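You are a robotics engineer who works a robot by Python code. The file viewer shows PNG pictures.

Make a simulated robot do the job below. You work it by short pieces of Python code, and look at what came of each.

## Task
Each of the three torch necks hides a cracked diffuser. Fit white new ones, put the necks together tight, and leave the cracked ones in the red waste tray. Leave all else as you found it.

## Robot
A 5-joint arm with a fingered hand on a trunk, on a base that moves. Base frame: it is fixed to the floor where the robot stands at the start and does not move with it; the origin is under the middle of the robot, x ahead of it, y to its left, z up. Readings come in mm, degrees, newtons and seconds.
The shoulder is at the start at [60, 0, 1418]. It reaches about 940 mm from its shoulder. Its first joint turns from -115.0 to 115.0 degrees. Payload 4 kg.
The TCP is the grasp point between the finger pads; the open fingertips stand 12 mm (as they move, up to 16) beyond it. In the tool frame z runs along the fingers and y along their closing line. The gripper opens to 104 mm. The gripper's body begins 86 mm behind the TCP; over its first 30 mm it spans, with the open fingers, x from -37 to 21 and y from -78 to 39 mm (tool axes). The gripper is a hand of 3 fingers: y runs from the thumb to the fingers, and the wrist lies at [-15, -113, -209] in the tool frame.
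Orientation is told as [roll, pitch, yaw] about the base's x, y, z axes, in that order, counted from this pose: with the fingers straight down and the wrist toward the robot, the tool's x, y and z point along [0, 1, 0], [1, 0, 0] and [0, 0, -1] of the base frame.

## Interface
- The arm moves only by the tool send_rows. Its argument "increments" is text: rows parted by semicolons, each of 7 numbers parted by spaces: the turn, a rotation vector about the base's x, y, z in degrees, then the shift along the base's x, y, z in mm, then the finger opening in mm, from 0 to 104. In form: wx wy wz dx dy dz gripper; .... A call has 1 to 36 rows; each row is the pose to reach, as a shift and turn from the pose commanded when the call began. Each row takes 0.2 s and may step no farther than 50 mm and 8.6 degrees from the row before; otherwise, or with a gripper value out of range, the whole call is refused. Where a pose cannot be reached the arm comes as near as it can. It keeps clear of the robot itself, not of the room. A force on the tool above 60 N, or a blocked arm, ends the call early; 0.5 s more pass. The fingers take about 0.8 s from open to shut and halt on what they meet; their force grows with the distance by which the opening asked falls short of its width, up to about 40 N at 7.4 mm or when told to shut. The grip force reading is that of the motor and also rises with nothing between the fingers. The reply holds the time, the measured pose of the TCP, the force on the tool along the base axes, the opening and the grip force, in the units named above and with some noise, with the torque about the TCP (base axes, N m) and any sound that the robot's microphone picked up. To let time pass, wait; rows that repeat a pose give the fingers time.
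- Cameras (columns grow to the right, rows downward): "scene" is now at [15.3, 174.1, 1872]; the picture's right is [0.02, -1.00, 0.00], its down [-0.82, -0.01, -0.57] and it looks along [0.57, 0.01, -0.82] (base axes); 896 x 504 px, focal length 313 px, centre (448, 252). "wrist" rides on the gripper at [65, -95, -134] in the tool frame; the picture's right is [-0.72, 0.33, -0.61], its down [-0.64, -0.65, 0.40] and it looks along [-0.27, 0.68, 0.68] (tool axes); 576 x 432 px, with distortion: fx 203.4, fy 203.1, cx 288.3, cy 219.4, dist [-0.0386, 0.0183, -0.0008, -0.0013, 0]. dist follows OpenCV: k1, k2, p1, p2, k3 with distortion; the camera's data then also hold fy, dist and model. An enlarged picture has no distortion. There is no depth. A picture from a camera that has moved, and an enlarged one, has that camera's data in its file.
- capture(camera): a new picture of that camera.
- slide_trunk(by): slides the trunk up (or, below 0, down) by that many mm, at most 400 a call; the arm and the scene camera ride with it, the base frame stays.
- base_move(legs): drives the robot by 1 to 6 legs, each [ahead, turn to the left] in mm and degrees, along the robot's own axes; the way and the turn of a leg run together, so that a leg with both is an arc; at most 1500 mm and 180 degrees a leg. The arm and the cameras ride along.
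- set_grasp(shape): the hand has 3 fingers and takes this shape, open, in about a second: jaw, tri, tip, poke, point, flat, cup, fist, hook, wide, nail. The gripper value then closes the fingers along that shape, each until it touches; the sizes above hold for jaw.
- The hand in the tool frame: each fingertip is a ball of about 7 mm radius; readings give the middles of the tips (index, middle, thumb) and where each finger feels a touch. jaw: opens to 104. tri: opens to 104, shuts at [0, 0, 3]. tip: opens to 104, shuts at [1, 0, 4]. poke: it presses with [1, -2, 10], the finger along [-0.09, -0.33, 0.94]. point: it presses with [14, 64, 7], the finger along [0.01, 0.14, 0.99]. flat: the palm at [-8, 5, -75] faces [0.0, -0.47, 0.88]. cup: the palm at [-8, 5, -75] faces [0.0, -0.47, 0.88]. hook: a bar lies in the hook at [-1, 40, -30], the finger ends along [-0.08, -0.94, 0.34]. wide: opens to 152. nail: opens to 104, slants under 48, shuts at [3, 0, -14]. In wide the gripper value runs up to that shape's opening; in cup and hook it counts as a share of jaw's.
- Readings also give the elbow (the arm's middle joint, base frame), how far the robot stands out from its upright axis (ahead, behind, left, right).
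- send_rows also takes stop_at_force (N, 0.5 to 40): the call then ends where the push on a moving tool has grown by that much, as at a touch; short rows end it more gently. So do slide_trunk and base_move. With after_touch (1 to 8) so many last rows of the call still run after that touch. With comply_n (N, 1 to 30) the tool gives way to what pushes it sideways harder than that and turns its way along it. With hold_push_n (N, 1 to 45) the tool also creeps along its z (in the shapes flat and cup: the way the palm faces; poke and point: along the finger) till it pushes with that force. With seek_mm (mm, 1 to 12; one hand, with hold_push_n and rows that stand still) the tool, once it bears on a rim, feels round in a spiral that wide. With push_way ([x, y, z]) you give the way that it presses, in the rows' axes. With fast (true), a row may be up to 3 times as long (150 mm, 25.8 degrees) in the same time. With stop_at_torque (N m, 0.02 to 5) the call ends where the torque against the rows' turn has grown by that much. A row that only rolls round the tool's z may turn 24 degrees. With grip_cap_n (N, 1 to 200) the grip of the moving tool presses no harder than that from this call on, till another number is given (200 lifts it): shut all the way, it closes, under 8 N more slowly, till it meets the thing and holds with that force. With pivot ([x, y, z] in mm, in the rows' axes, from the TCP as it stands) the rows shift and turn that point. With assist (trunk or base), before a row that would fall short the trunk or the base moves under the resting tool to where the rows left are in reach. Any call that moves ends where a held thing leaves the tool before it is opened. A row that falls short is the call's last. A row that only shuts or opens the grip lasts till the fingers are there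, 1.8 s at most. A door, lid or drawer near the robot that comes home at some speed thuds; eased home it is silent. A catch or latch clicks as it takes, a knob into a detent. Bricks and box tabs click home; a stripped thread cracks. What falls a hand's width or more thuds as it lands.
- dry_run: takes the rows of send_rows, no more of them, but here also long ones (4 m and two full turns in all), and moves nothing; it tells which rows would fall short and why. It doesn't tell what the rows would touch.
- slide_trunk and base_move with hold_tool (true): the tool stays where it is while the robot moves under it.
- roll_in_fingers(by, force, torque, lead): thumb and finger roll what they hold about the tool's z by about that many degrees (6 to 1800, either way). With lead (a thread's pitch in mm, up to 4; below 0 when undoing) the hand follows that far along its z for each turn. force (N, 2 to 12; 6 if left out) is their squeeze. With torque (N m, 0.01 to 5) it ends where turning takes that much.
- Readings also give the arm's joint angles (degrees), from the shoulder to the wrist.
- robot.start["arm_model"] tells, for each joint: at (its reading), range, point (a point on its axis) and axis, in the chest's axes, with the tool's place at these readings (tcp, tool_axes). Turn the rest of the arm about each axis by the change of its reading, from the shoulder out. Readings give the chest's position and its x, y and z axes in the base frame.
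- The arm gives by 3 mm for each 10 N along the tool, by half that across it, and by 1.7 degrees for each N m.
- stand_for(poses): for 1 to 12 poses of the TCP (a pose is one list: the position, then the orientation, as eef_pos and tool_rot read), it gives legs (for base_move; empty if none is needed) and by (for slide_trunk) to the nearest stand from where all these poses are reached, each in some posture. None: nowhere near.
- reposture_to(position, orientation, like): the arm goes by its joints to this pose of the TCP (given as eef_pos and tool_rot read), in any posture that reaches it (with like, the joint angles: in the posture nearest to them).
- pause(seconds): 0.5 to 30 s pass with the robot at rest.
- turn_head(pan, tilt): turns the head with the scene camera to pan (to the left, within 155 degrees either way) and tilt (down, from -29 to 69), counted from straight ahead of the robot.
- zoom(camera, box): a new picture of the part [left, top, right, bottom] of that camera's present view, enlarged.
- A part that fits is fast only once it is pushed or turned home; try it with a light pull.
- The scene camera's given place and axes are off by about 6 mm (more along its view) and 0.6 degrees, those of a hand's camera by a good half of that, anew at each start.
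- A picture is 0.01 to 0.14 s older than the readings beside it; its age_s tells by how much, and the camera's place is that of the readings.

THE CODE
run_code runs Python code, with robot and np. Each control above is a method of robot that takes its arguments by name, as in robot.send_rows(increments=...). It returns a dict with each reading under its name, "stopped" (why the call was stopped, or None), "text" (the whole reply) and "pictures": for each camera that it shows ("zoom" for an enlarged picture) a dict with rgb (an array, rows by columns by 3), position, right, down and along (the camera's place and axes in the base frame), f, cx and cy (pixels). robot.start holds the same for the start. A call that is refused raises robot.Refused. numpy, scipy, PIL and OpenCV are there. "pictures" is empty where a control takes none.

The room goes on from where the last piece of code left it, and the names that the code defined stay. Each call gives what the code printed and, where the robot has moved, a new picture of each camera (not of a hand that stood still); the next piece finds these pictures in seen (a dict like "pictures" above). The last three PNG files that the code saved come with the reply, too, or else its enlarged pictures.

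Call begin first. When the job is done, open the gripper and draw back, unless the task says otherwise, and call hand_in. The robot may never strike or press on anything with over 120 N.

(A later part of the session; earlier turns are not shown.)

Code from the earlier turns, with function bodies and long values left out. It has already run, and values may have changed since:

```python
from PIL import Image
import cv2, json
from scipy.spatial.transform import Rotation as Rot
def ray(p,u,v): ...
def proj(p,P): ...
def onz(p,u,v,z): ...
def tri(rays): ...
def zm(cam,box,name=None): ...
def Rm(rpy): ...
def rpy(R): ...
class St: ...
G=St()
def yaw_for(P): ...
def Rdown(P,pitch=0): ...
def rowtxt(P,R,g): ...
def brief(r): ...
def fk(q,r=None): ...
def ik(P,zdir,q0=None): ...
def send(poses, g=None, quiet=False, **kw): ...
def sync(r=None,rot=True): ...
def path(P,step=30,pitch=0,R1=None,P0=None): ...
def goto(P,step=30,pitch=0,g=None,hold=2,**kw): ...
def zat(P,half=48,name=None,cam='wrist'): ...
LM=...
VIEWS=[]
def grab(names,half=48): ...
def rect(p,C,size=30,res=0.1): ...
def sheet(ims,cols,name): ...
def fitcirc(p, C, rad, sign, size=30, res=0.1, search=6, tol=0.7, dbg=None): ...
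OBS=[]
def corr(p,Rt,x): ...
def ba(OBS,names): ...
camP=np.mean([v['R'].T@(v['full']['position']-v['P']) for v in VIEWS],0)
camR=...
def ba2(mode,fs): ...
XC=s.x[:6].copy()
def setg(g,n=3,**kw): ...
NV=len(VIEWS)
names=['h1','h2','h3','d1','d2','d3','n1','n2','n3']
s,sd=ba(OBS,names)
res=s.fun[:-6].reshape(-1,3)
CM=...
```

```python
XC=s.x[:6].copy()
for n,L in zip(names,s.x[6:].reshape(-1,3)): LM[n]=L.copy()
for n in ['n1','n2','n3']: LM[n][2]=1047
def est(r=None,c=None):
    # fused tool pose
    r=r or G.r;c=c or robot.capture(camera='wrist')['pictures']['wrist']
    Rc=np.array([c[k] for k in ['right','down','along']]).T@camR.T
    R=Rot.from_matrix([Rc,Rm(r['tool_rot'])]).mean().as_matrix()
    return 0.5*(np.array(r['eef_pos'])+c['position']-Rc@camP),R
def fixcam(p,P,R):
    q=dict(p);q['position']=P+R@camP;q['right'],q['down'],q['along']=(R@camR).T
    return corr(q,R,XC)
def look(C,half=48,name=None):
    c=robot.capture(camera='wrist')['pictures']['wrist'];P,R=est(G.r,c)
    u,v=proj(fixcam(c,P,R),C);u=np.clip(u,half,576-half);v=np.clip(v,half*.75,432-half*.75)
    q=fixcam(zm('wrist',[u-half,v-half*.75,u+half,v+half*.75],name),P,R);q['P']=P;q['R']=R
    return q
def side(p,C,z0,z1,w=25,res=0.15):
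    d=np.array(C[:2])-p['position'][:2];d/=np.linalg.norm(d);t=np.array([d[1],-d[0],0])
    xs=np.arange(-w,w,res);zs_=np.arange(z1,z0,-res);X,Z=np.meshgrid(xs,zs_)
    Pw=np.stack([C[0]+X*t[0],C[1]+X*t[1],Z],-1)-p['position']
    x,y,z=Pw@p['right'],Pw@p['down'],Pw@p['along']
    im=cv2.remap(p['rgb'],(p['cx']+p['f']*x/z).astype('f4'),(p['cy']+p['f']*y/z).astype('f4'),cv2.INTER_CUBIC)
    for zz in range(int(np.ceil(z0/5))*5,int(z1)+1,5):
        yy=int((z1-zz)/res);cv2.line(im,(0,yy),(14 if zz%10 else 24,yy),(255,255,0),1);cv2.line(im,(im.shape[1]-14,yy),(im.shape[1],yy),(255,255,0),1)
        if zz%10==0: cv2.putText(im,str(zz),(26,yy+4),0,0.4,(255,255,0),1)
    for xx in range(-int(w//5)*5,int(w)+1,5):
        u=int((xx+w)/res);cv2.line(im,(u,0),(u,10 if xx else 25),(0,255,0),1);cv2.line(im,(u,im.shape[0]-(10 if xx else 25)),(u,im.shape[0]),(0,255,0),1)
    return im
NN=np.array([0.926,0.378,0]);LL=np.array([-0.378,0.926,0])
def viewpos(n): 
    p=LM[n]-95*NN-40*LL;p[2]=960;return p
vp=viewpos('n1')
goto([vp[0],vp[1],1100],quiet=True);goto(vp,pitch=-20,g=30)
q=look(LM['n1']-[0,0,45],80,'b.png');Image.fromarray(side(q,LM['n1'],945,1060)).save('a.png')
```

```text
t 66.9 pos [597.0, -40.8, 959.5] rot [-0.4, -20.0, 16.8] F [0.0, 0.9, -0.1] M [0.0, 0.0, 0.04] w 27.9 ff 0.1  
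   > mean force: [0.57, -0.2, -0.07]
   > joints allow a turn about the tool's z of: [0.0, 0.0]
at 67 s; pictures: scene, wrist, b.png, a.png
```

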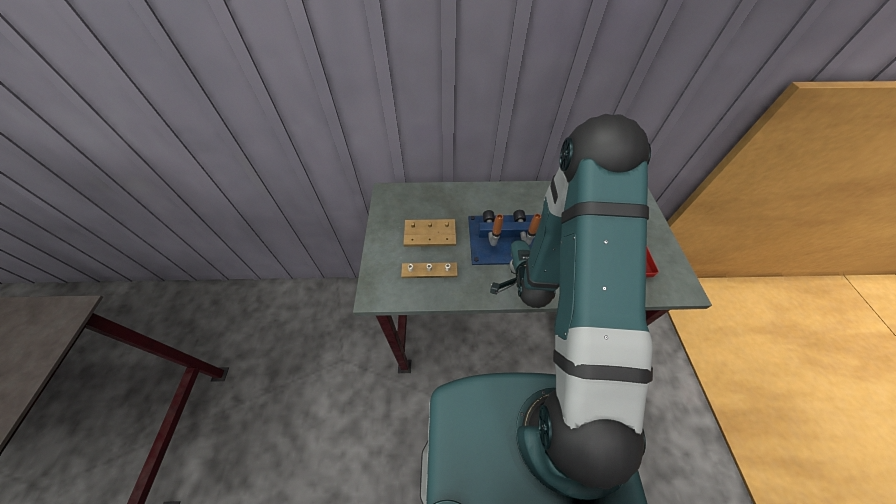

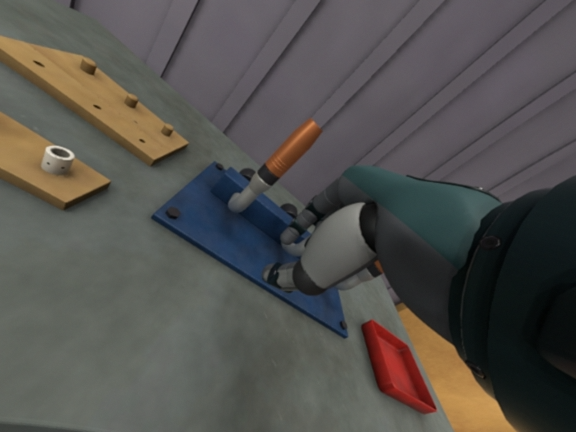

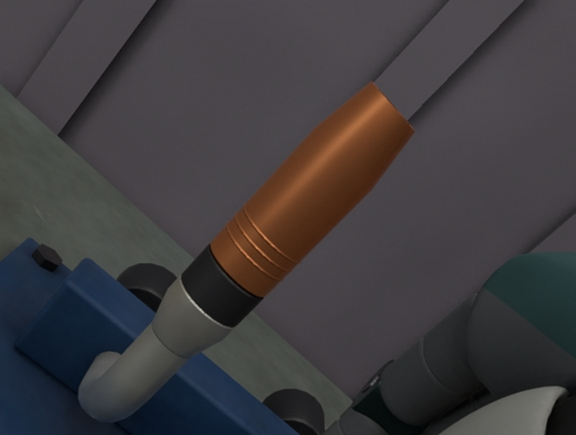

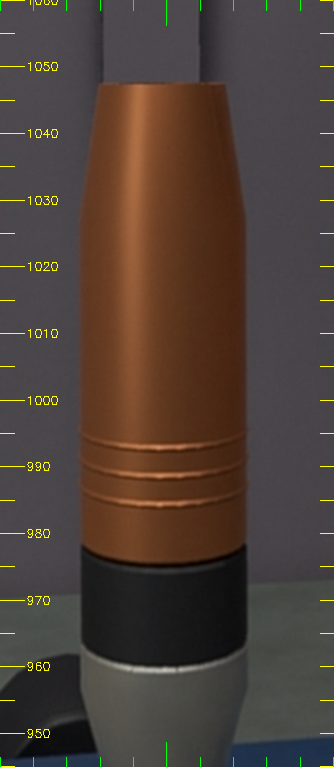

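```python
goto([vp[0],vp[1],1085],quiet=True,g=50)
for n in ['n1','n2','n3']: LM[n][2]=1047.3
def meas(C,rad,sign=1,search=3,size=30,name=None,half=48):
    q=look(C,half);dbg=[];o=fitcirc(q,C,rad,sign,size=size,search=search,dbg=dbg)
    if name and dbg: Image.fromarray(dbg[0]).save(name)
    if o is None: return None
    t=q['R'].T@(o[0]-q['P'])
    print('meas',o[0],'r %.2f n %d'%(o[1],o[2]),'tool',t,'P',q['P'],'rpy',rpy(q['R']))
    return o[0],q['P'],q['R'],o
def shift(d,n=1,hold=3,g=None,quiet=True,**kw):
    P0=G.P.copy();d=np.array(d,float)
    ps=[]
    for t in np.linspace(0,1,n+1)[1:]:
        p=P0+d*t; dy=yaw_for(p)-yaw_for(P0)
        ps.append((p,Rot.from_euler('z',dy,degrees=True).as_matrix()@G.R))
    return send(ps+[ps[-1]]*hold,g=g,quiet=quiet,**kw)
goto([*LM['n1'][:2],1085],quiet=True);goto([*LM['n1'][:2],1060],step=10,hold=4)
for i in range(3):
    C,P,R,o=meas(LM['n1'],7.35,name='a.png');d=(C-P)*[1,1,0]
    if np.linalg.norm(d)<0.4: break
    shift(d)
print(G.P)
```

```text
t 71.4 pos [671.7, 32.8, 1061.1] rot [-0.2, 0.0, 21.7] F [-0.2, -0.4, -0.3] M [0.0, 0.03, 0.0] w 48.8 ff 0.1  
   > mean force: [-0.03, -0.31, 0.18]
   > joints allow a turn about the tool's z of: [0.0, 0.0]
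meas [ 670.5    33.38 1047.3 ] r 7.50 n 72 tool [ 1.19 -0.82 13.4 ] P [ 671.68   32.62 1060.71] rpy [-0.19 -0.03 21.7 ]
meas [ 668.62   34.24 1047.3 ] r 7.47 n 70 tool [-0.27  0.36 12.75] P [ 668.17   34.38 1060.05] rpy [-0.12 -0.02 21.7 ]
meas [ 668.67   34.24 1047.3 ] r 7.47 n 71 tool [-0.26  0.37 12.75] P [ 668.22   34.38 1060.05] rpy [-0.12 -0.01 21.7 ]
[ 670.18   34.55 1060.  ]
at 74 s; pictures: scene, wrist, a.png
```

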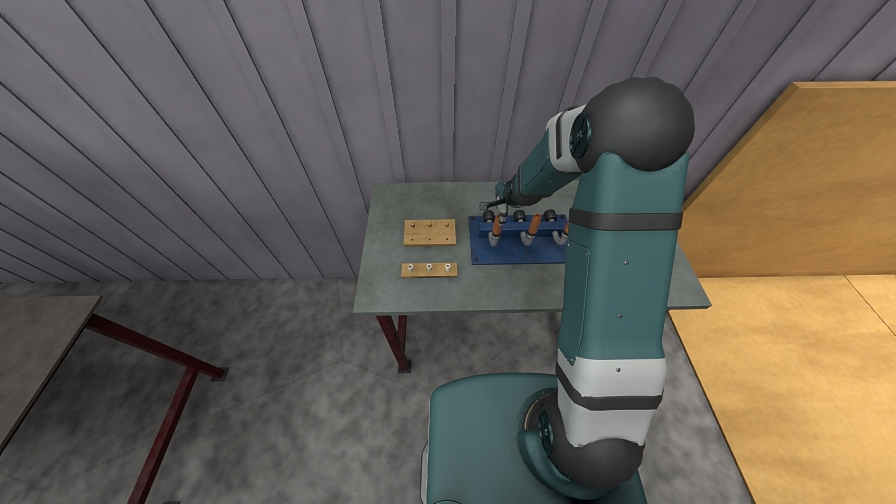

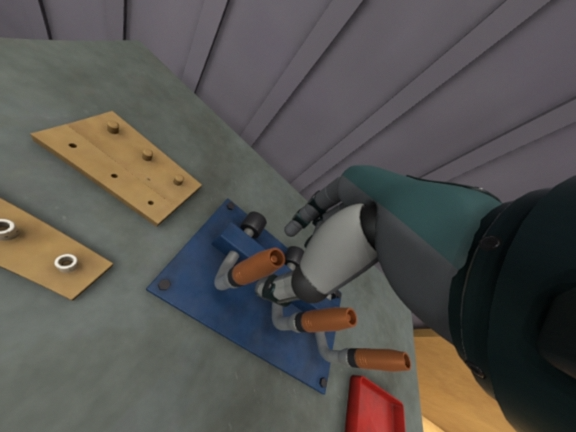

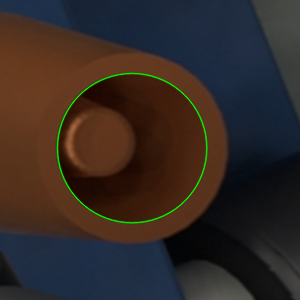

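```python
r=shift([0,0,1019-G.P[2]],n=5,quiet=False,stop_at_force=4)
r=setg(30);print(r['fingertips'])
r=setg(0,n=4,grip_cap_n=6);print(r['text'])
q=look(G.P,64,'a.png')
```

```text
t 76.4 pos [672.1, 34.1, 1024.2] rot [-0.2, 0.0, 21.7] F [0.5, -0.3, 1.5] M [-0.03, -0.03, -0.01] w 48.8 ff 0.1 STOP stopped in row 6: the force on the tool changed by as much as was asked; the commanded pose now lies on the row's line, as far along as the tool got
   > touch: [-, [-8.1, 7.8, -22.7], -]
   > joints allow a turn about the tool's z of: [0.0, 0.0]
   > stopped in row 6: the force on the tool changed by as much as was asked; the commanded pose now lies on the row's line, as far along as the tool got
t 78.0 pos [672.1, 34.0, 1024.4] rot [-0.2, 0.0, 21.7] F [-0.7, -0.4, 0.5] M [0.0, -0.04, -0.03] w 31.6 ff 0.0  
   > mean force: [-0.19, 0.38, 1.15]
   > touch: [-, [-9.2, 7.4, -22.7], -]
   > joints allow a turn about the tool's z of: [0.0, 0.0]
[[0.2, 23.6, 4.2], [-9.0, -4.1, -48.1], [-0.1, -23.8, 3.0]]
t 79.6 pos [672.1, 34.3, 1024.2] rot [-0.1, 0.0, 21.7] F [-0.5, 0.5, -0.4] M [0.0, 0.03, 0.0] w 21.8 ff 3.2  
   > mean force: [0.26, 0.21, 0.78]
   > touch: [[-0.8, 12.7, 4.0], -, [-0.8, -11.5, 2.7]]
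   > joints allow a turn about the tool's z of: [0.0, 0.0]
t: 79.6
eef_pos: [672.1, 34.3, 1024.2]
tool_rot: [-0.1, 0.0, 21.7]
force: [-0.5, 0.5, -0.4]
mean force: [0.26, 0.21, 0.78]
moment: [0.0, 0.03, 0.0]
grip_width: 21.8
finger_force: 3.2
shape: tip
fingertips: [[0.3, 18.4, 4.6], [-8.5, -3.7, -52.9], [-0.1, -18.9, 2.5]]
touch: [[-0.8, 12.7, 4.0], -, [-0.8, -11.5, 2.7]]
joint angles: [-1.4, 39.0, 0.0, 112.8, 0.0, -8.8, -0.2]
elbow: [385.3, -96.4, 1526.5]
joints allow a turn about the tool's z of: [0.0, 0.0]
trunk travel left (down, up): [-801.0, 189.0]
robot x, y, heading: [105.8, -206.4, 20.5]
stands out: [660.0, 286.0, 326.0, 326.0]
chest position: [103.6, -205.9, 1287.8]
chest axes: [[0.9381, 0.3463, -0.0001], [-0.3463, 0.9381, -0.0001], [0.0, 0.0001, 1.0]]
head pan, tilt: [1.0, 55.2]
at 80 s; pictures: scene, wrist, a.png
```

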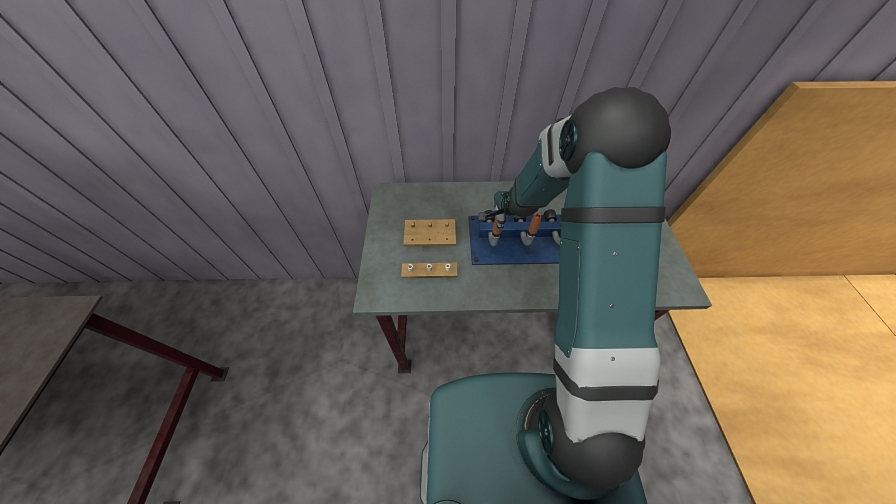

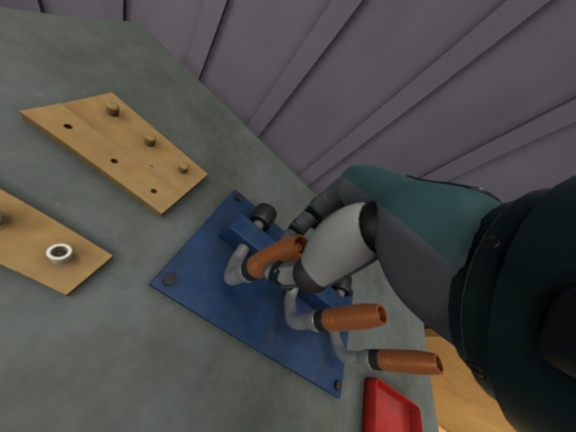

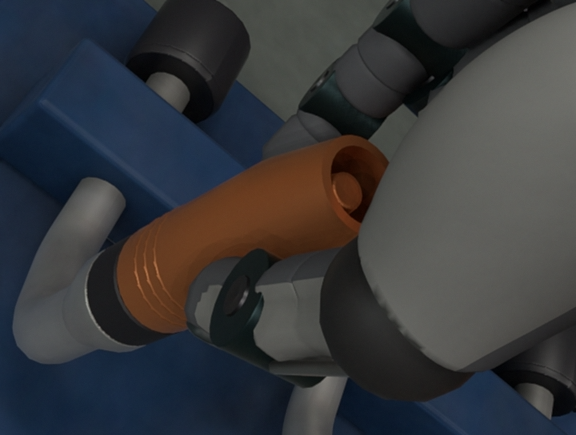

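```python
C=G.r['eef_pos']+np.array([0,0,22.8]);print(q['P'],rpy(q['R']))
dbg=[];o=fitcirc(q,C,7.45,1,search=5,dbg=dbg);print(o, q['R'].T@(o[0]-q['P']))
Image.fromarray(dbg[0]).save('b.png')
im=cv2.resize(q['rgb'],None,fx=2,fy=2,interpolation=cv2.INTER_CUBIC)
def drawcirc(im,q,c_tool,rad,col,k=2):
    a=np.linspace(0,2*np.pi,60)
    pts=np.array([proj(q,q['P']+q['R']@(np.array(c_tool)+[rad*np.cos(t),rad*np.sin(t),0]))*k for t in a])
    cv2.polylines(im,[(pts*16).astype(np.int32)],True,col,1,cv2.LINE_AA,4)
for c,col in [((0,0),(0,255,0)),((-2.5,0.6),(255,255,0))]:
    drawcirc(im,q,[*c,-22.8],9.3,col);drawcirc(im,q,[*c,45.7],12.5,col)
Image.fromarray(im).save('a.png')
```

```text
[ 671.73   34.1  1024.07] [-0.14 -0.04 21.78]
(array([ 670.84,   33.57, 1047.  ]), np.float64(7.512229446586247), np.int64(33)) [ -0.21  -1.01 -22.93]
at 80 s; pictures: b.png, a.png
```

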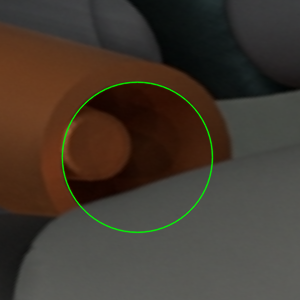

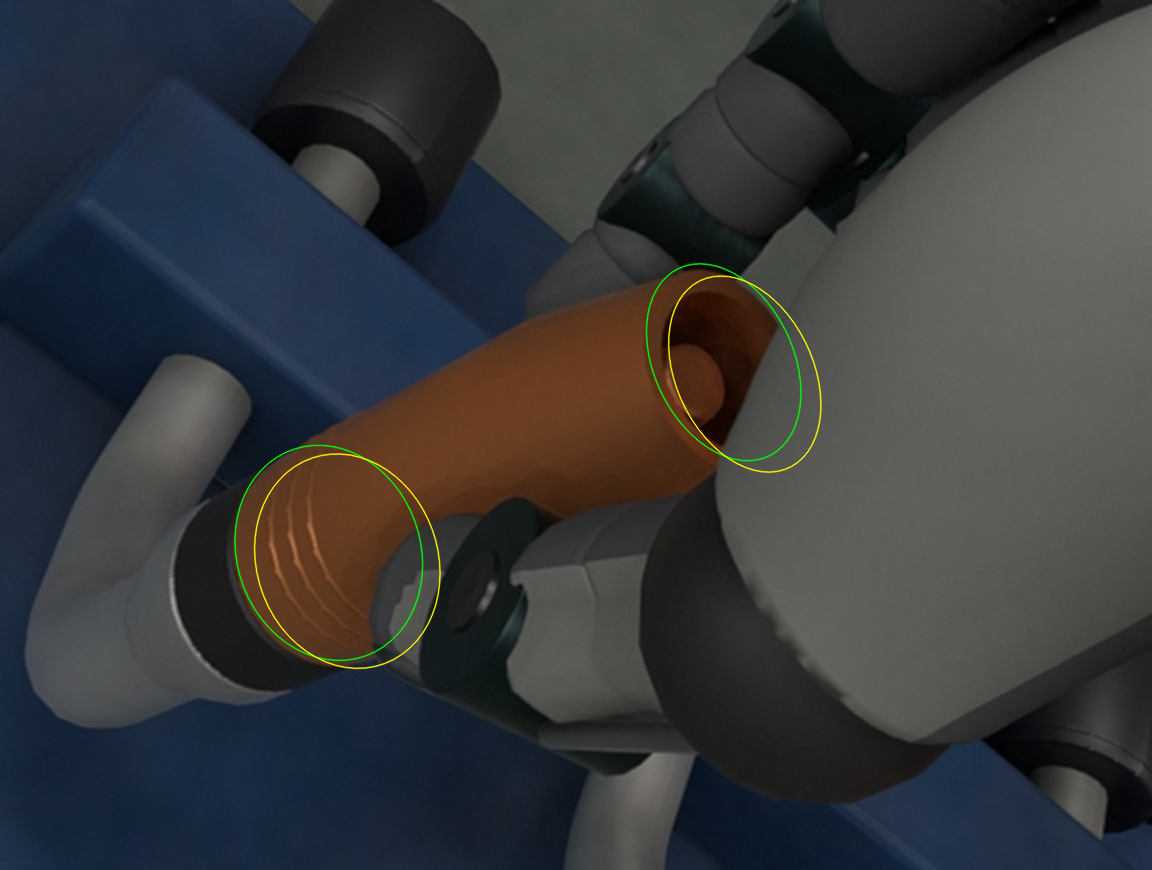

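```python
print(G.r.keys(), G.r['touch'])
def tooldir(): return G.R[:,0],G.R[:,1]
CAL=[]
def probe():
    T=[];F=[]
    for i in range(3):
        r=robot.pause(seconds=0.5);G.r=r;F.append(np.array(r['fingertips'])[[0,2]]);T.append(r.get('touch'))
    q=look(G.P,64);C=q['P']+[0,0,1047-q['P'][2]];C[:2]=LM['n1'][:2]
    o=fitcirc(q,C,7.45,1,search=3);t=q['R'].T@(o[0]-q['P'])
    print('vis',t,o[1:], 'tips',np.mean(F,0).ravel(),'F',G.R.T@r['mean force'],'ff',r['finger_force']);print('  ',T)
probe()
for dx in [-3.5,7,-3.5]:
    setg(34,quiet=True);shift(tooldir()[0]*dx+[0,0,1.0 if dx==-3.5 and not CAL else 0]);CAL.append(1);setg(0,n=4,grip_cap_n=5,quiet=True);probe()
```

```text
dict_keys(['stopped', 'text', 't', 'eef_pos', 'tool_rot', 'force', 'mean force', 'moment', 'grip_width', 'finger_force', 'shape', 'fingertips', 'touch', 'joint angles', 'elbow', "joints allow a turn about the tool's z of", 'trunk travel left (down, up)', 'robot x, y, heading', 'stands out', 'chest position', 'chest axes', 'head pan, tilt', 'pictures']) [[-0.8, 12.7, 4.0], None, [-0.8, -11.5, 2.7]]
vis [ -0.2   -1.04 -22.93] (np.float64(7.515407524550729), np.int64(33)) tips [  0.3  18.4   4.6  -0.1 -18.9   2.5] F [ 0.2   0.05 -0.24] ff 3.2
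   [[[-0.3, 12.0, 4.4], None, [-0.7, -12.2, 2.8]], [[-0.9, 12.9, 4.0], None, [-1.6, -11.5, 3.0]], [[-1.2, 13.7, 4.3], None, [-0.9, -13.3, 3.1]]]
vis [  4.56  -1.39 -21.87] (np.float64(7.495075368784697), np.int64(44)) tips [ -0.4  16.5   3.8  -0.5 -17.7   2.7] F [-1.07  1.25  0.54] ff 4.7
   [[[1.9, 12.0, 4.5], None, [1.5, -12.0, 2.6]], [[1.5, 11.6, 4.4], None, [1.2, -12.3, 2.6]], [[1.8, 12.3, 3.7], None, [1.0, -12.5, 2.7]]]
vis [ -3.78  -2.62 -22.03] (np.float64(7.643577506341711), np.int64(35)) tips [  1.2  13.7   5.2   0.8 -18.2   2.7] F [0.5  2.65 0.22] ff 5.0
   [[[-0.7, 10.4, 5.0], None, [-2.1, -13.1, 3.4]], [[-1.4, 9.6, 5.2], None, [-2.2, -13.1, 3.5]], [[-1.2, 10.0, 5.0], None, [-1.9, -12.9, 2.6]]]
vis [  0.07  -2.66 -22.57] (np.float64(7.548151756410224), np.int64(42)) tips [ -0.4  17.4   3.7  -0.5 -19.2   2.8] F [0.69 0.49 0.13] ff 2.7
   [[[-0.7, 12.4, 4.4], None, [-0.7, -13.3, 3.0]], [[-1.3, 11.4, 4.7], None, [-1.7, -13.0, 2.6]], [[-0.9, 12.7, 3.8], None, [-0.2, -13.2, 3.0]]]
at 99 s; pictures: scene, wrist, 219_zoom.png, 227_zoom.png, 235_zoom.png
```

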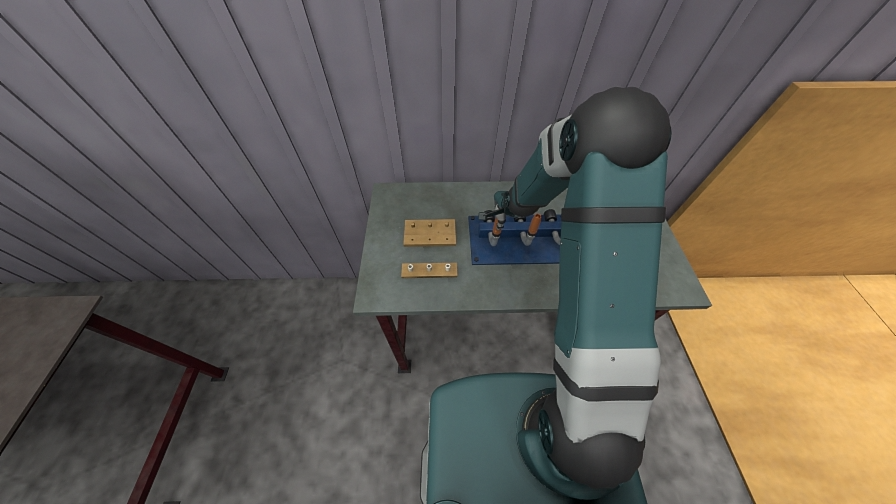

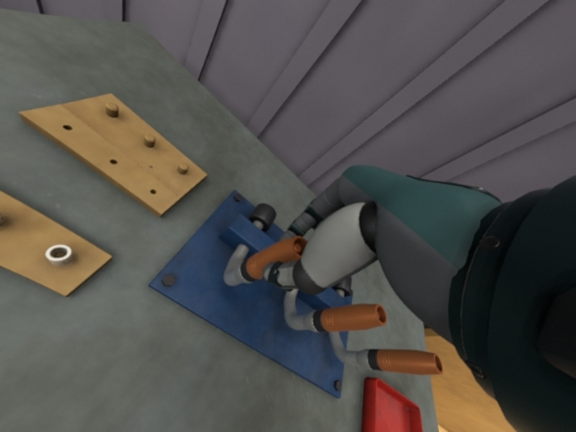

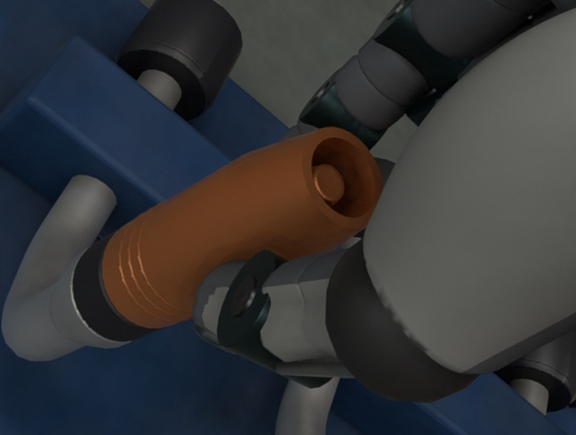

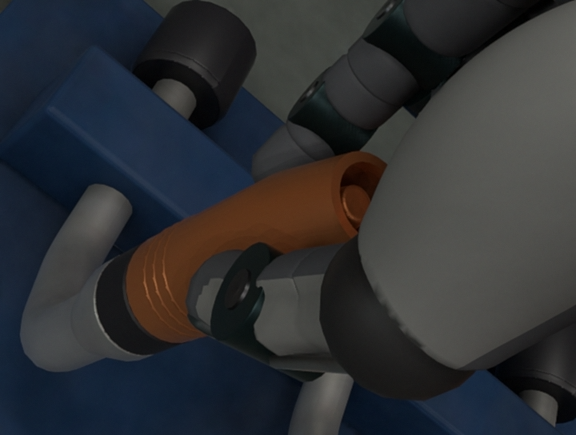

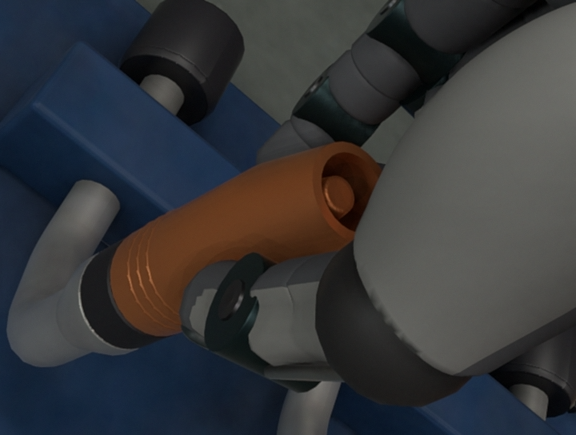

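```python
XC[:2]+=[-1.2,1.45]
for n in LM: LM[n]=LM[n]+Rdown(LM[n])@np.array([-1.2,1.45,0])
setg(34,quiet=True);shift(G.R@np.array([-1.2,-1.2,0]))
def tt(r):
    R=Rm(r['tool_rot'])
    print('pos',r['eef_pos'],'Ft',R.T@np.array(r.get('mean force',r['force'])),'Mt',R.T@np.array(r['moment']),'w',r['grip_width'],'ff',r['finger_force'],'tips',r['fingertips'][0],r['fingertips'][2],'touch',r.get('touch'),r['stopped'] or '', [ (k,r[k]) for k in r if 'sound' in k or 'heard' in k])
r=setg(0,n=5,grip_cap_n=12,quiet=True);tt(r)
for i in range(5):
    r=shift([0,0,1.0]);tt(r)
    if r['mean force'][2]<-10: break
q=look(G.P-[0,0,20],64,'a.png')
```

```text
pos [671.8, 31.9, 1024.6] Ft [-0.13  1.27  0.13] Mt [-0.01 -0.06  0.03] w 20.7 ff 12.2 tips [0.2, 17.5, 3.3] [-0.5, -16.9, 3.5] touch [[0.4, 12.5, 4.5], None, [-0.2, -11.8, 2.6]]  []
pos [670.6, 32.8, 1024.8] Ft [-1.24  2.78  0.07] Mt [-0.03  0.03 -0.01] w 20.0 ff 12.5 tips [0.2, 17.5, 3.3] [-0.5, -16.9, 3.5] touch [[0.7, 12.5, 4.6], None, [0.4, -11.9, 1.2]]  []
pos [670.5, 32.5, 1024.3] Ft [-0.86  0.89  1.01] Mt [-0.04  0.01  0.  ] w 19.9 ff 11.9 tips [0.2, 17.5, 3.3] [0.3, -18.4, 3.3] touch [[-0.3, 12.8, 3.7], None, [-0.2, -12.4, 2.7]]  []
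pos [670.8, 32.5, 1024.6] Ft [-0.68  0.69  5.05] Mt [-0.03 -0.03  0.01] w 20.0 ff 11.8 tips [0.2, 17.5, 3.3] [0.3, -18.4, 3.3] touch [[0.4, 13.9, 3.8], None, [0.0, -11.7, 3.0]]  []
pos [670.6, 32.6, 1026.3] Ft [-0.45  0.94  8.4 ] Mt [-0.03  0.01  0.02] w 19.7 ff 11.8 tips [0.2, 17.5, 3.3] [0.3, -18.4, 3.3] touch [[0.3, 13.1, 4.8], None, [0.1, -12.2, 3.1]]  []
pos [670.6, 32.5, 1026.5] Ft [-0.28  1.37  8.66] Mt [-0.03 -0.    0.01] w 19.7 ff 12.0 tips [0.2, 17.5, 3.3] [0.3, -18.4, 3.3] touch [[0.3, 12.9, 3.6], None, [0.3, -12.3, 3.1]]  []
at 108 s; pictures: scene, wrist, a.png
```

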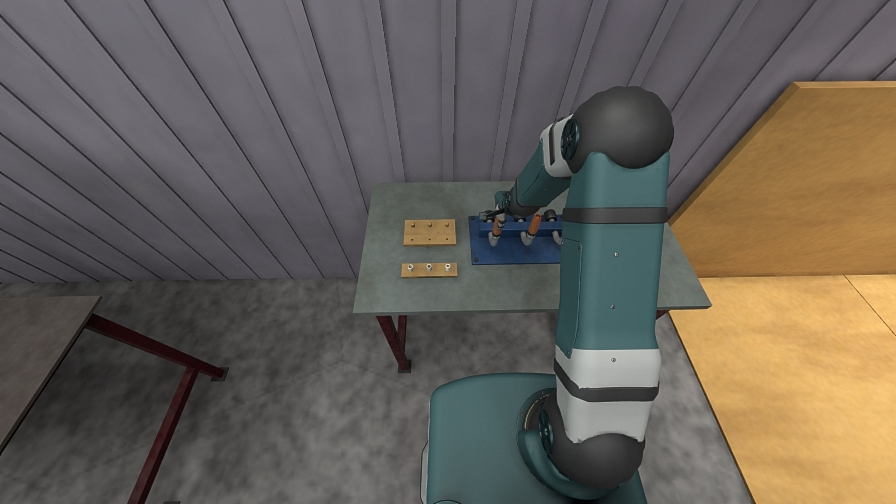

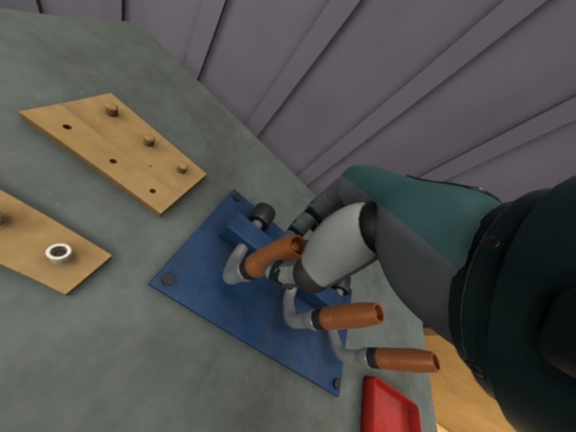

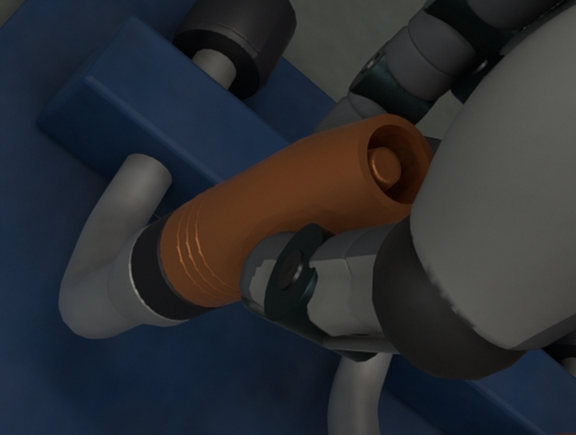

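```python
for i in range(4):
    r=shift([0,0,1.0]);tt(r)
    if r['mean force'][2]<-15: break
q=look(G.P-[0,0,20],64,'a.png');Image.fromarray(side(q,LM['n1'],950,1065)).save('b.png')
```

```text
pos [671.6, 32.0, 1026.8] Ft [-0.48  1.17 10.67] Mt [-0.01 -0.03  0.03] w 19.7 ff 12.4 tips [0.2, 17.5, 3.3] [0.3, -18.4, 3.3] touch [[-0.6, 13.4, 4.4], None, [0.5, -12.6, 2.8]]  []
pos [671.0, 32.3, 1028.6] Ft [-0.49  1.16 10.09] Mt [-0.03 -0.02  0.02] w 19.7 ff 11.8 tips [0.2, 17.5, 3.3] [0.3, -18.4, 3.3] touch [[0.0, 13.5, 3.3], None, [-0.1, -11.5, 3.3]]  []
pos [671.0, 31.1, 1031.0] Ft [-0.47  0.74 10.36] Mt [-0.01 -0.03  0.05] w 19.6 ff 11.6 tips [0.2, 17.5, 3.3] [0.3, -18.4, 3.3] touch [[0.4, 13.1, 3.8], None, [-0.2, -12.3, 2.9]]  []
pos [670.6, 33.6, 1034.9] Ft [-0.94  1.58  1.71] Mt [-0.12  0.01  0.01] w 17.2 ff 12.5 tips [0.0, 15.0, 4.4] [-1.0, -15.7, 1.9] touch [[-0.5, 11.9, 5.2], None, [0.3, -10.6, 1.8]]  []
at 112 s; pictures: scene, wrist, a.png, b.png
```

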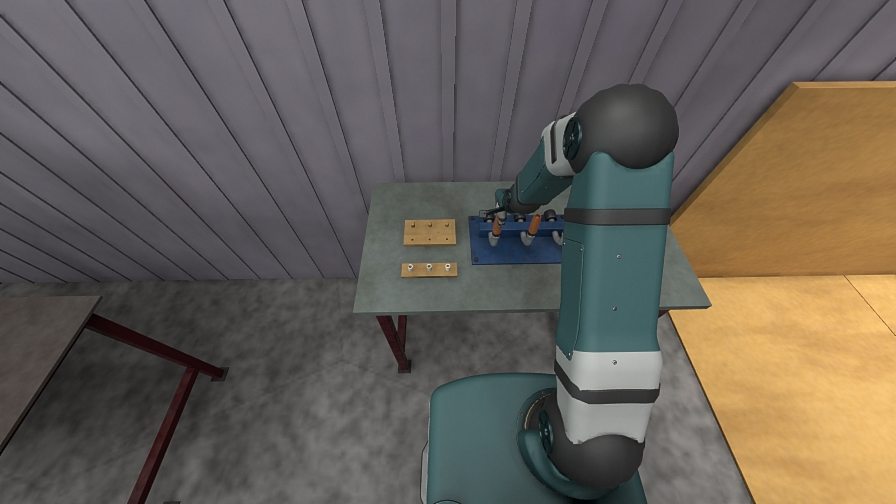

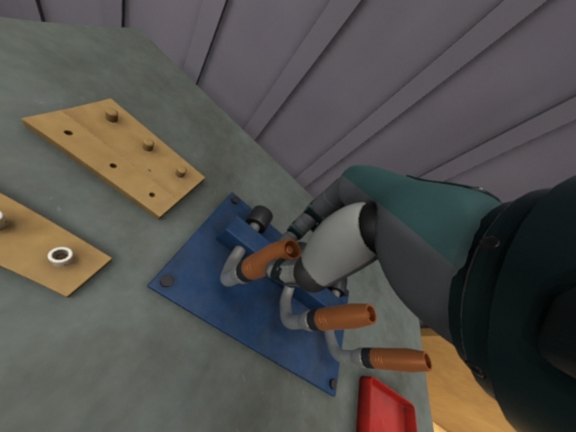

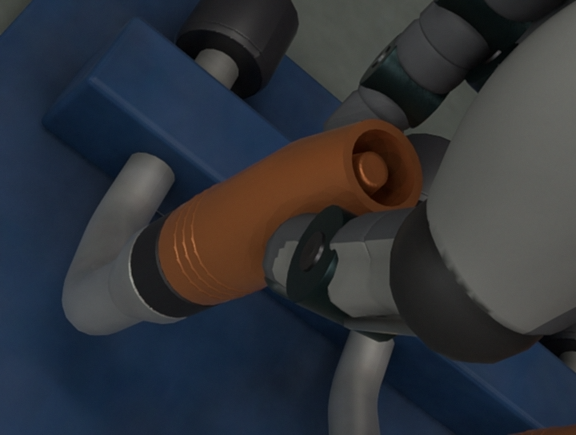

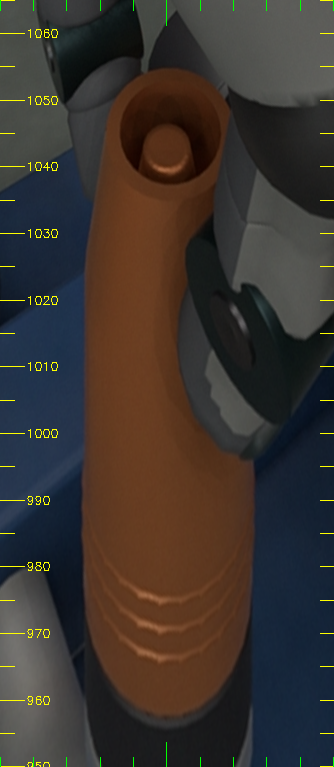

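```python
setg(34,quiet=True);r=shift([0,0,1026-G.P[2]],n=3);tt(r)
def roll(by,**kw):
    r=robot.roll_in_fingers(by=by,**kw);G.r=r;brief(r);return r
r=roll(-180,force=12,lead=-1.5);print(r['text'])
q=look(G.P-[0,0,20],64,'a.png');Image.fromarray(side(q,LM['n1'],950,1065)).save('b.png')
```

```text
pos [670.1, 33.8, 1026.4] Ft [ 0.19  0.07 -0.17] Mt [-0.    0.01  0.  ] w 36.7 ff 0.1 tips [-0.1, 25.2, 3.8] [-1.5, -25.3, 3.2] touch None  []
t 118.3 pos [670.1, 34.1, 1026.6] rot [-0.1, 0.0, 21.8] F [0.0, 1.2, 1.0] M [0.02, -0.01, -0.02] w 20.8 ff 5.6 STOP the wrist has no room to roll
   > mean force: [0.17, 1.02, 0.28]
   > touch: [[-1.6, 12.8, 4.0], -, [-0.9, -12.0, 3.4]]
   > fingers rolled: 0.0
   > strokes: 0
   > stopped: the wrist has no room to roll
t: 118.3
eef_pos: [670.1, 34.1, 1026.6]
tool_rot: [-0.1, 0.0, 21.8]
force: [0.0, 1.2, 1.0]
mean force: [0.17, 1.02, 0.28]
moment: [0.02, -0.01, -0.02]
grip_width: 20.8
finger_force: 5.6
shape: tip
fingertips: [[0.0, 17.2, 4.2], [-8.7, -3.2, -56.8], [0.8, -18.2, 2.9]]
touch: [[-1.6, 12.8, 4.0], -, [-0.9, -12.0, 3.4]]
joint angles: [-1.3, 38.6, 0.0, 113.1, 0.0, -8.7, -0.1]
elbow: [382.6, -97.2, 1530.3]
trunk travel left (down, up): [-801.0, 189.0]
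robot x, y, heading: [105.8, -206.4, 20.5]
stands out: [658.0, 286.0, 326.0, 326.0]
chest position: [103.8, -205.9, 1287.7]
chest axes: [[0.9381, 0.3463, -0.0001], [-0.3463, 0.9381, -0.0002], [0.0, 0.0002, 1.0]]
head pan, tilt: [1.0, 55.2]
fingers rolled: 0.0
strokes: 0
stopped: the wrist has no room to roll
at 118 s; pictures: scene, wrist, a.png, b.png
```

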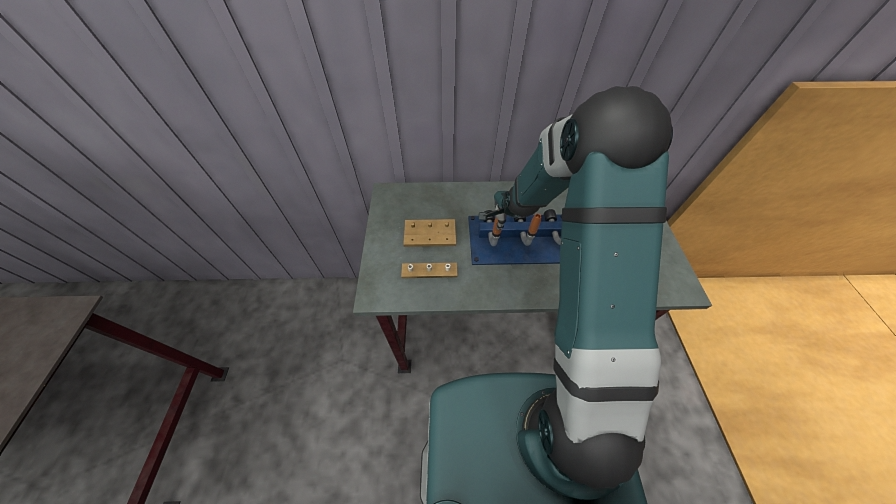

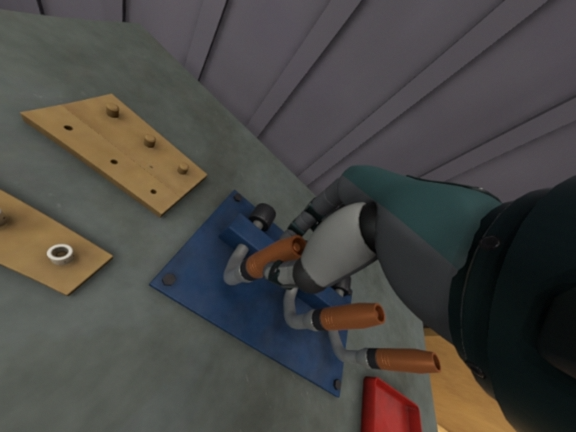

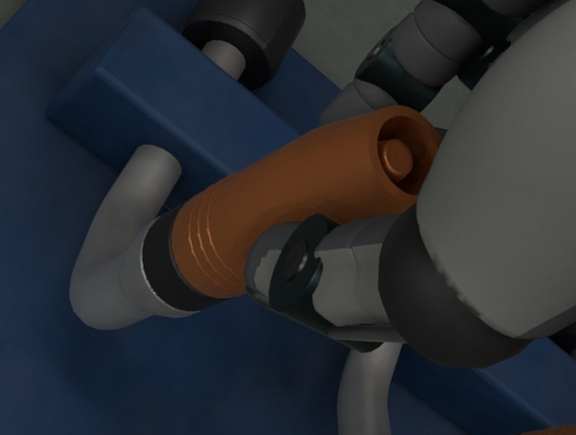

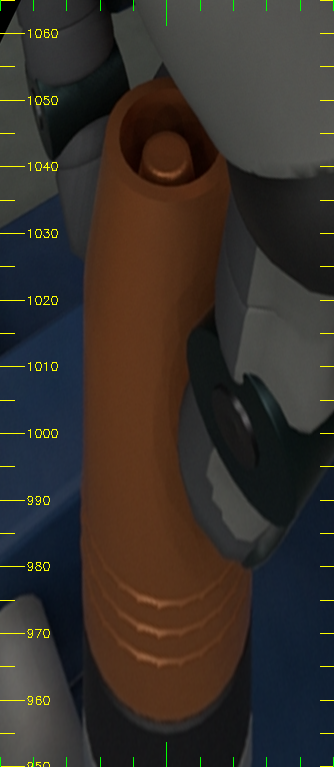

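```python
r=roll(-60,force=10);print(r['text'])
q=look(G.P-[0,0,20],64,'a.png')
```

```text
t 125.2 pos [669.8, 33.3, 1026.2] rot [-0.1, 0.0, 21.8] F [0.1, -0.4, 0.7] M [0.02, 0.01, -0.03] w 31.5 ff 0.1 STOP it turns too hard, or the strokes slip, at about 0.15 N m
   > fingers rolled: -48.0
   > strokes: 3
   > stopped: it turns too hard, or the strokes slip, at about 0.15 N m
t: 125.2
eef_pos: [669.8, 33.3, 1026.2]
tool_rot: [-0.1, 0.0, 21.8]
force: [0.1, -0.4, 0.7]
moment: [0.02, 0.01, -0.03]
grip_width: 31.5
finger_force: 0.1
shape: tip
fingertips: [[3.3, 22.0, 4.2], [-9.0, -3.7, -49.4], [-3.1, -22.8, 2.4]]
joint angles: [-1.3, 38.6, 0.0, 113.1, 0.0, -8.8, -0.2]
elbow: [383.9, -97.8, 1528.8]
trunk travel left (down, up): [-801.0, 189.0]
robot x, y, heading: [105.8, -206.4, 20.5]
stands out: [661.0, 286.0, 326.0, 326.0]
chest position: [103.8, -206.0, 1287.7]
chest axes: [[0.9381, 0.3463, 0.0], [-0.3463, 0.9381, -0.0001], [0.0, 0.0001, 1.0]]
head pan, tilt: [1.0, 55.2]
fingers rolled: -48.0
strokes: 3
stopped: it turns too hard, or the strokes slip, at about 0.15 N m
at 125 s; pictures: scene, wrist, a.png
```

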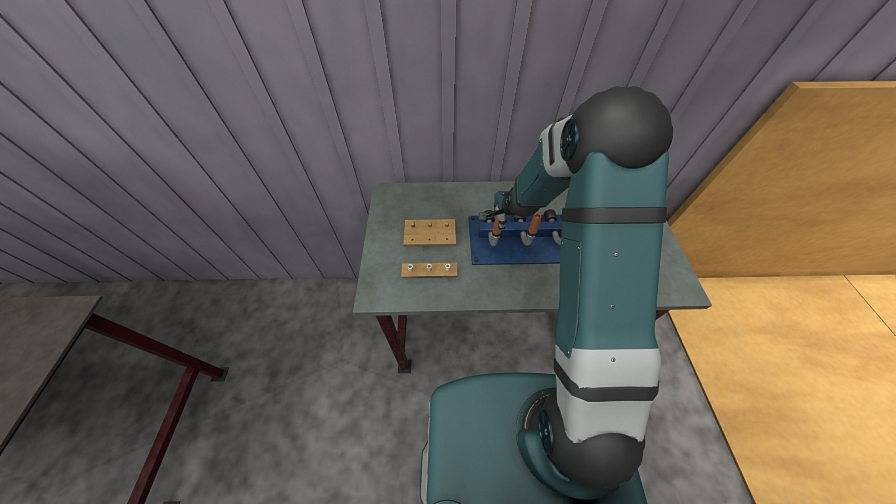

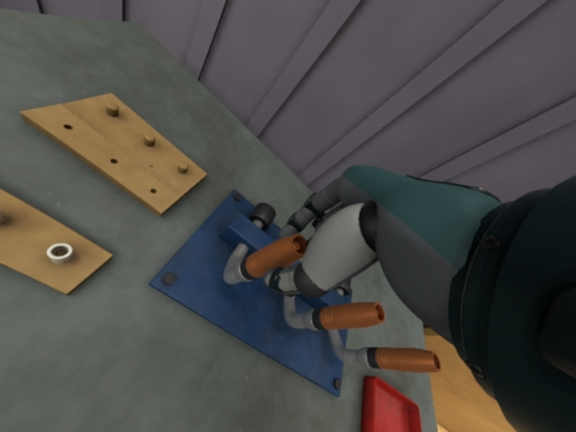

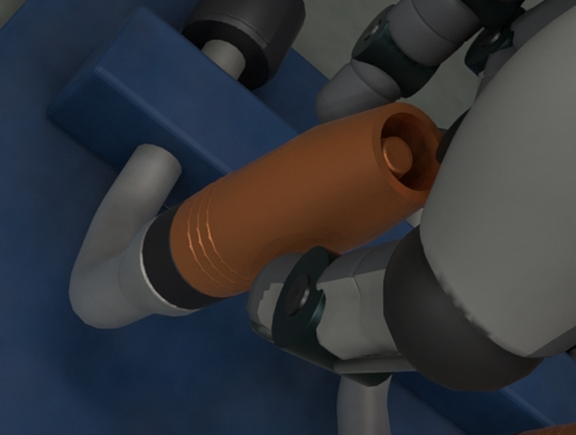

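```python
G.g=36
r=shift([0,0,1090-G.P[2]],n=4,g=40);tt(r)
for sh in ['jaw','tri']:
    r=robot.set_grasp(shape=sh);G.r=r;G.g=104
    for g in [50,25,16,8]:
        r=setg(g,quiet=True,grip_cap_n=5);print(sh,g,r['grip_width'],r['fingertips'],r['finger_force'])
r=setg(50,quiet=True)
```

```text
pos [670.0, 31.7, 1088.6] Ft [0.08 0.17 0.06] Mt [ 0.01 -0.02 -0.  ] w 39.2 ff 0.1 tips [0.5, 26.9, 4.0] [0.1, -27.3, 3.1] touch None  []
jaw 50 50.7 [[5.9, 31.2, 3.8], [-10.5, 32.1, 3.8], [0.4, -33.2, 2.8]] 0.0
jaw 25 24.2 [[5.5, 20.5, 3.9], [-10.7, 18.5, 4.5], [-0.2, -20.2, 2.9]] 0.1
jaw 16 18.5 [[6.1, 15.2, 3.6], [-10.8, 15.2, 4.5], [0.7, -15.4, 2.7]] 0.0
jaw 8 9.7 [[6.2, 10.8, 3.2], [-10.8, 10.9, 4.2], [0.0, -12.4, 3.2]] 0.0
tri 50 50.7 [[9.1, 33.6, 3.7], [-9.5, 31.8, 3.0], [-0.8, -33.1, 2.7]] 0.0
tri 25 26.9 [[9.5, 20.6, 4.0], [-9.7, 20.1, 3.0], [0.2, -19.2, 3.0]] 0.1
tri 16 14.7 [[9.7, 14.8, 3.7], [-9.3, 14.8, 3.7], [0.1, -16.3, 3.2]] 0.0
tri 8 8.1 [[8.0, 10.2, 4.0], [-8.8, 10.8, 3.8], [-0.3, -10.0, 3.3]] 0.1
at 143 s; pictures: scene, wrist
```

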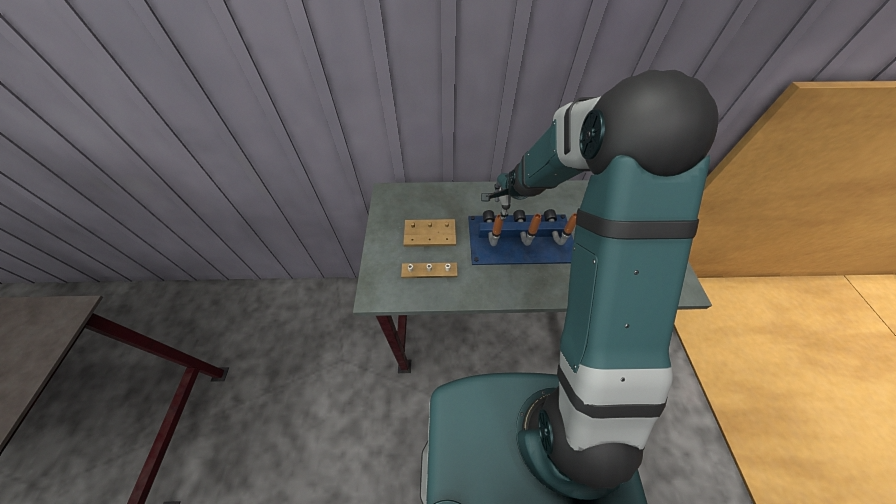

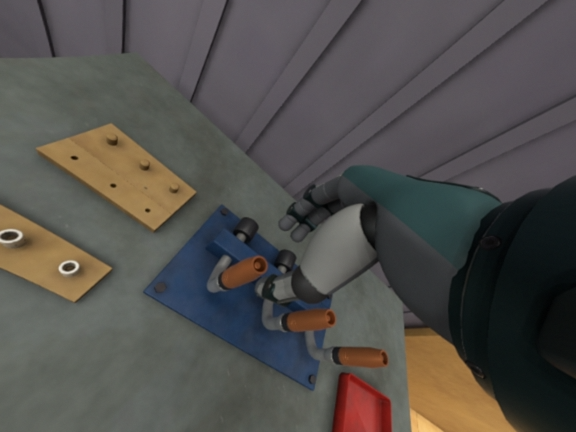

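```python
def center(C,rad,off=(0,0),tol=0.6,it=3,**kw):
    for i in range(it):
        C2,P,R,o=meas(C,rad,**kw);d=(C2-P-R@np.array([off[0],off[1],0]))*[1,1,0]
        if np.linalg.norm(d)<tol: break
        shift(d*0.8)
    return C2
goto([*LM['n1'][:2],1056],step=10,quiet=True)
center(LM['n1'],7.45,off=(0,1.3),name='a.png')
r=shift([0,0,1016-G.P[2]],n=5,stop_at_force=4);tt(r)
r=setg(30,quiet=True);r=setg(0,n=5,grip_cap_n=8,quiet=True);tt(r)
r=setg(0,n=4,grip_cap_n=30,quiet=True);tt(r)
```

```text
meas [ 671.57   33.14 1047.3 ] r 7.45 n 72 tool [-0.64  0.45  8.5 ] P [ 670.9    33.58 1055.79] rpy [-0.11 -0.05 21.75]
meas [ 671.59   33.06 1047.3 ] r 7.46 n 72 tool [-0.35  0.85  8.26] P [ 670.65   33.09 1055.56] rpy [-0.12 -0.05 21.75]
pos [670.7, 31.8, 1015.5] Ft [-0.16 -0.04  0.36] Mt [ 0.   -0.01  0.01] w 48.3 ff 0.1 tips [9.1, 31.5, 3.6] [-0.5, -33.2, 2.8] touch None  []
pos [670.9, 31.8, 1015.4] Ft [-0.22  1.18 -0.01] Mt [-0.05  0.   -0.02] w 19.6 ff 7.8 tips [9.1, 14.9, 4.1] [-0.2, -16.3, 2.0] touch [[6.0, 10.6, 4.3], [-6.0, 11.0, 4.6], [1.1, -11.7, 2.5]]  []
pos [670.6, 31.3, 1015.4] Ft [-1.17  1.48  0.04] Mt [-0.1  -0.05 -0.06] w 15.4 ff 30.0 tips [9.2, 13.8, 4.6] [0.9, -14.9, 1.8] touch [[6.8, 11.2, 3.1], [-5.2, 12.3, 7.4], [1.7, -11.6, 2.0]]  []
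at 152 s; pictures: scene, wrist, a.png
```

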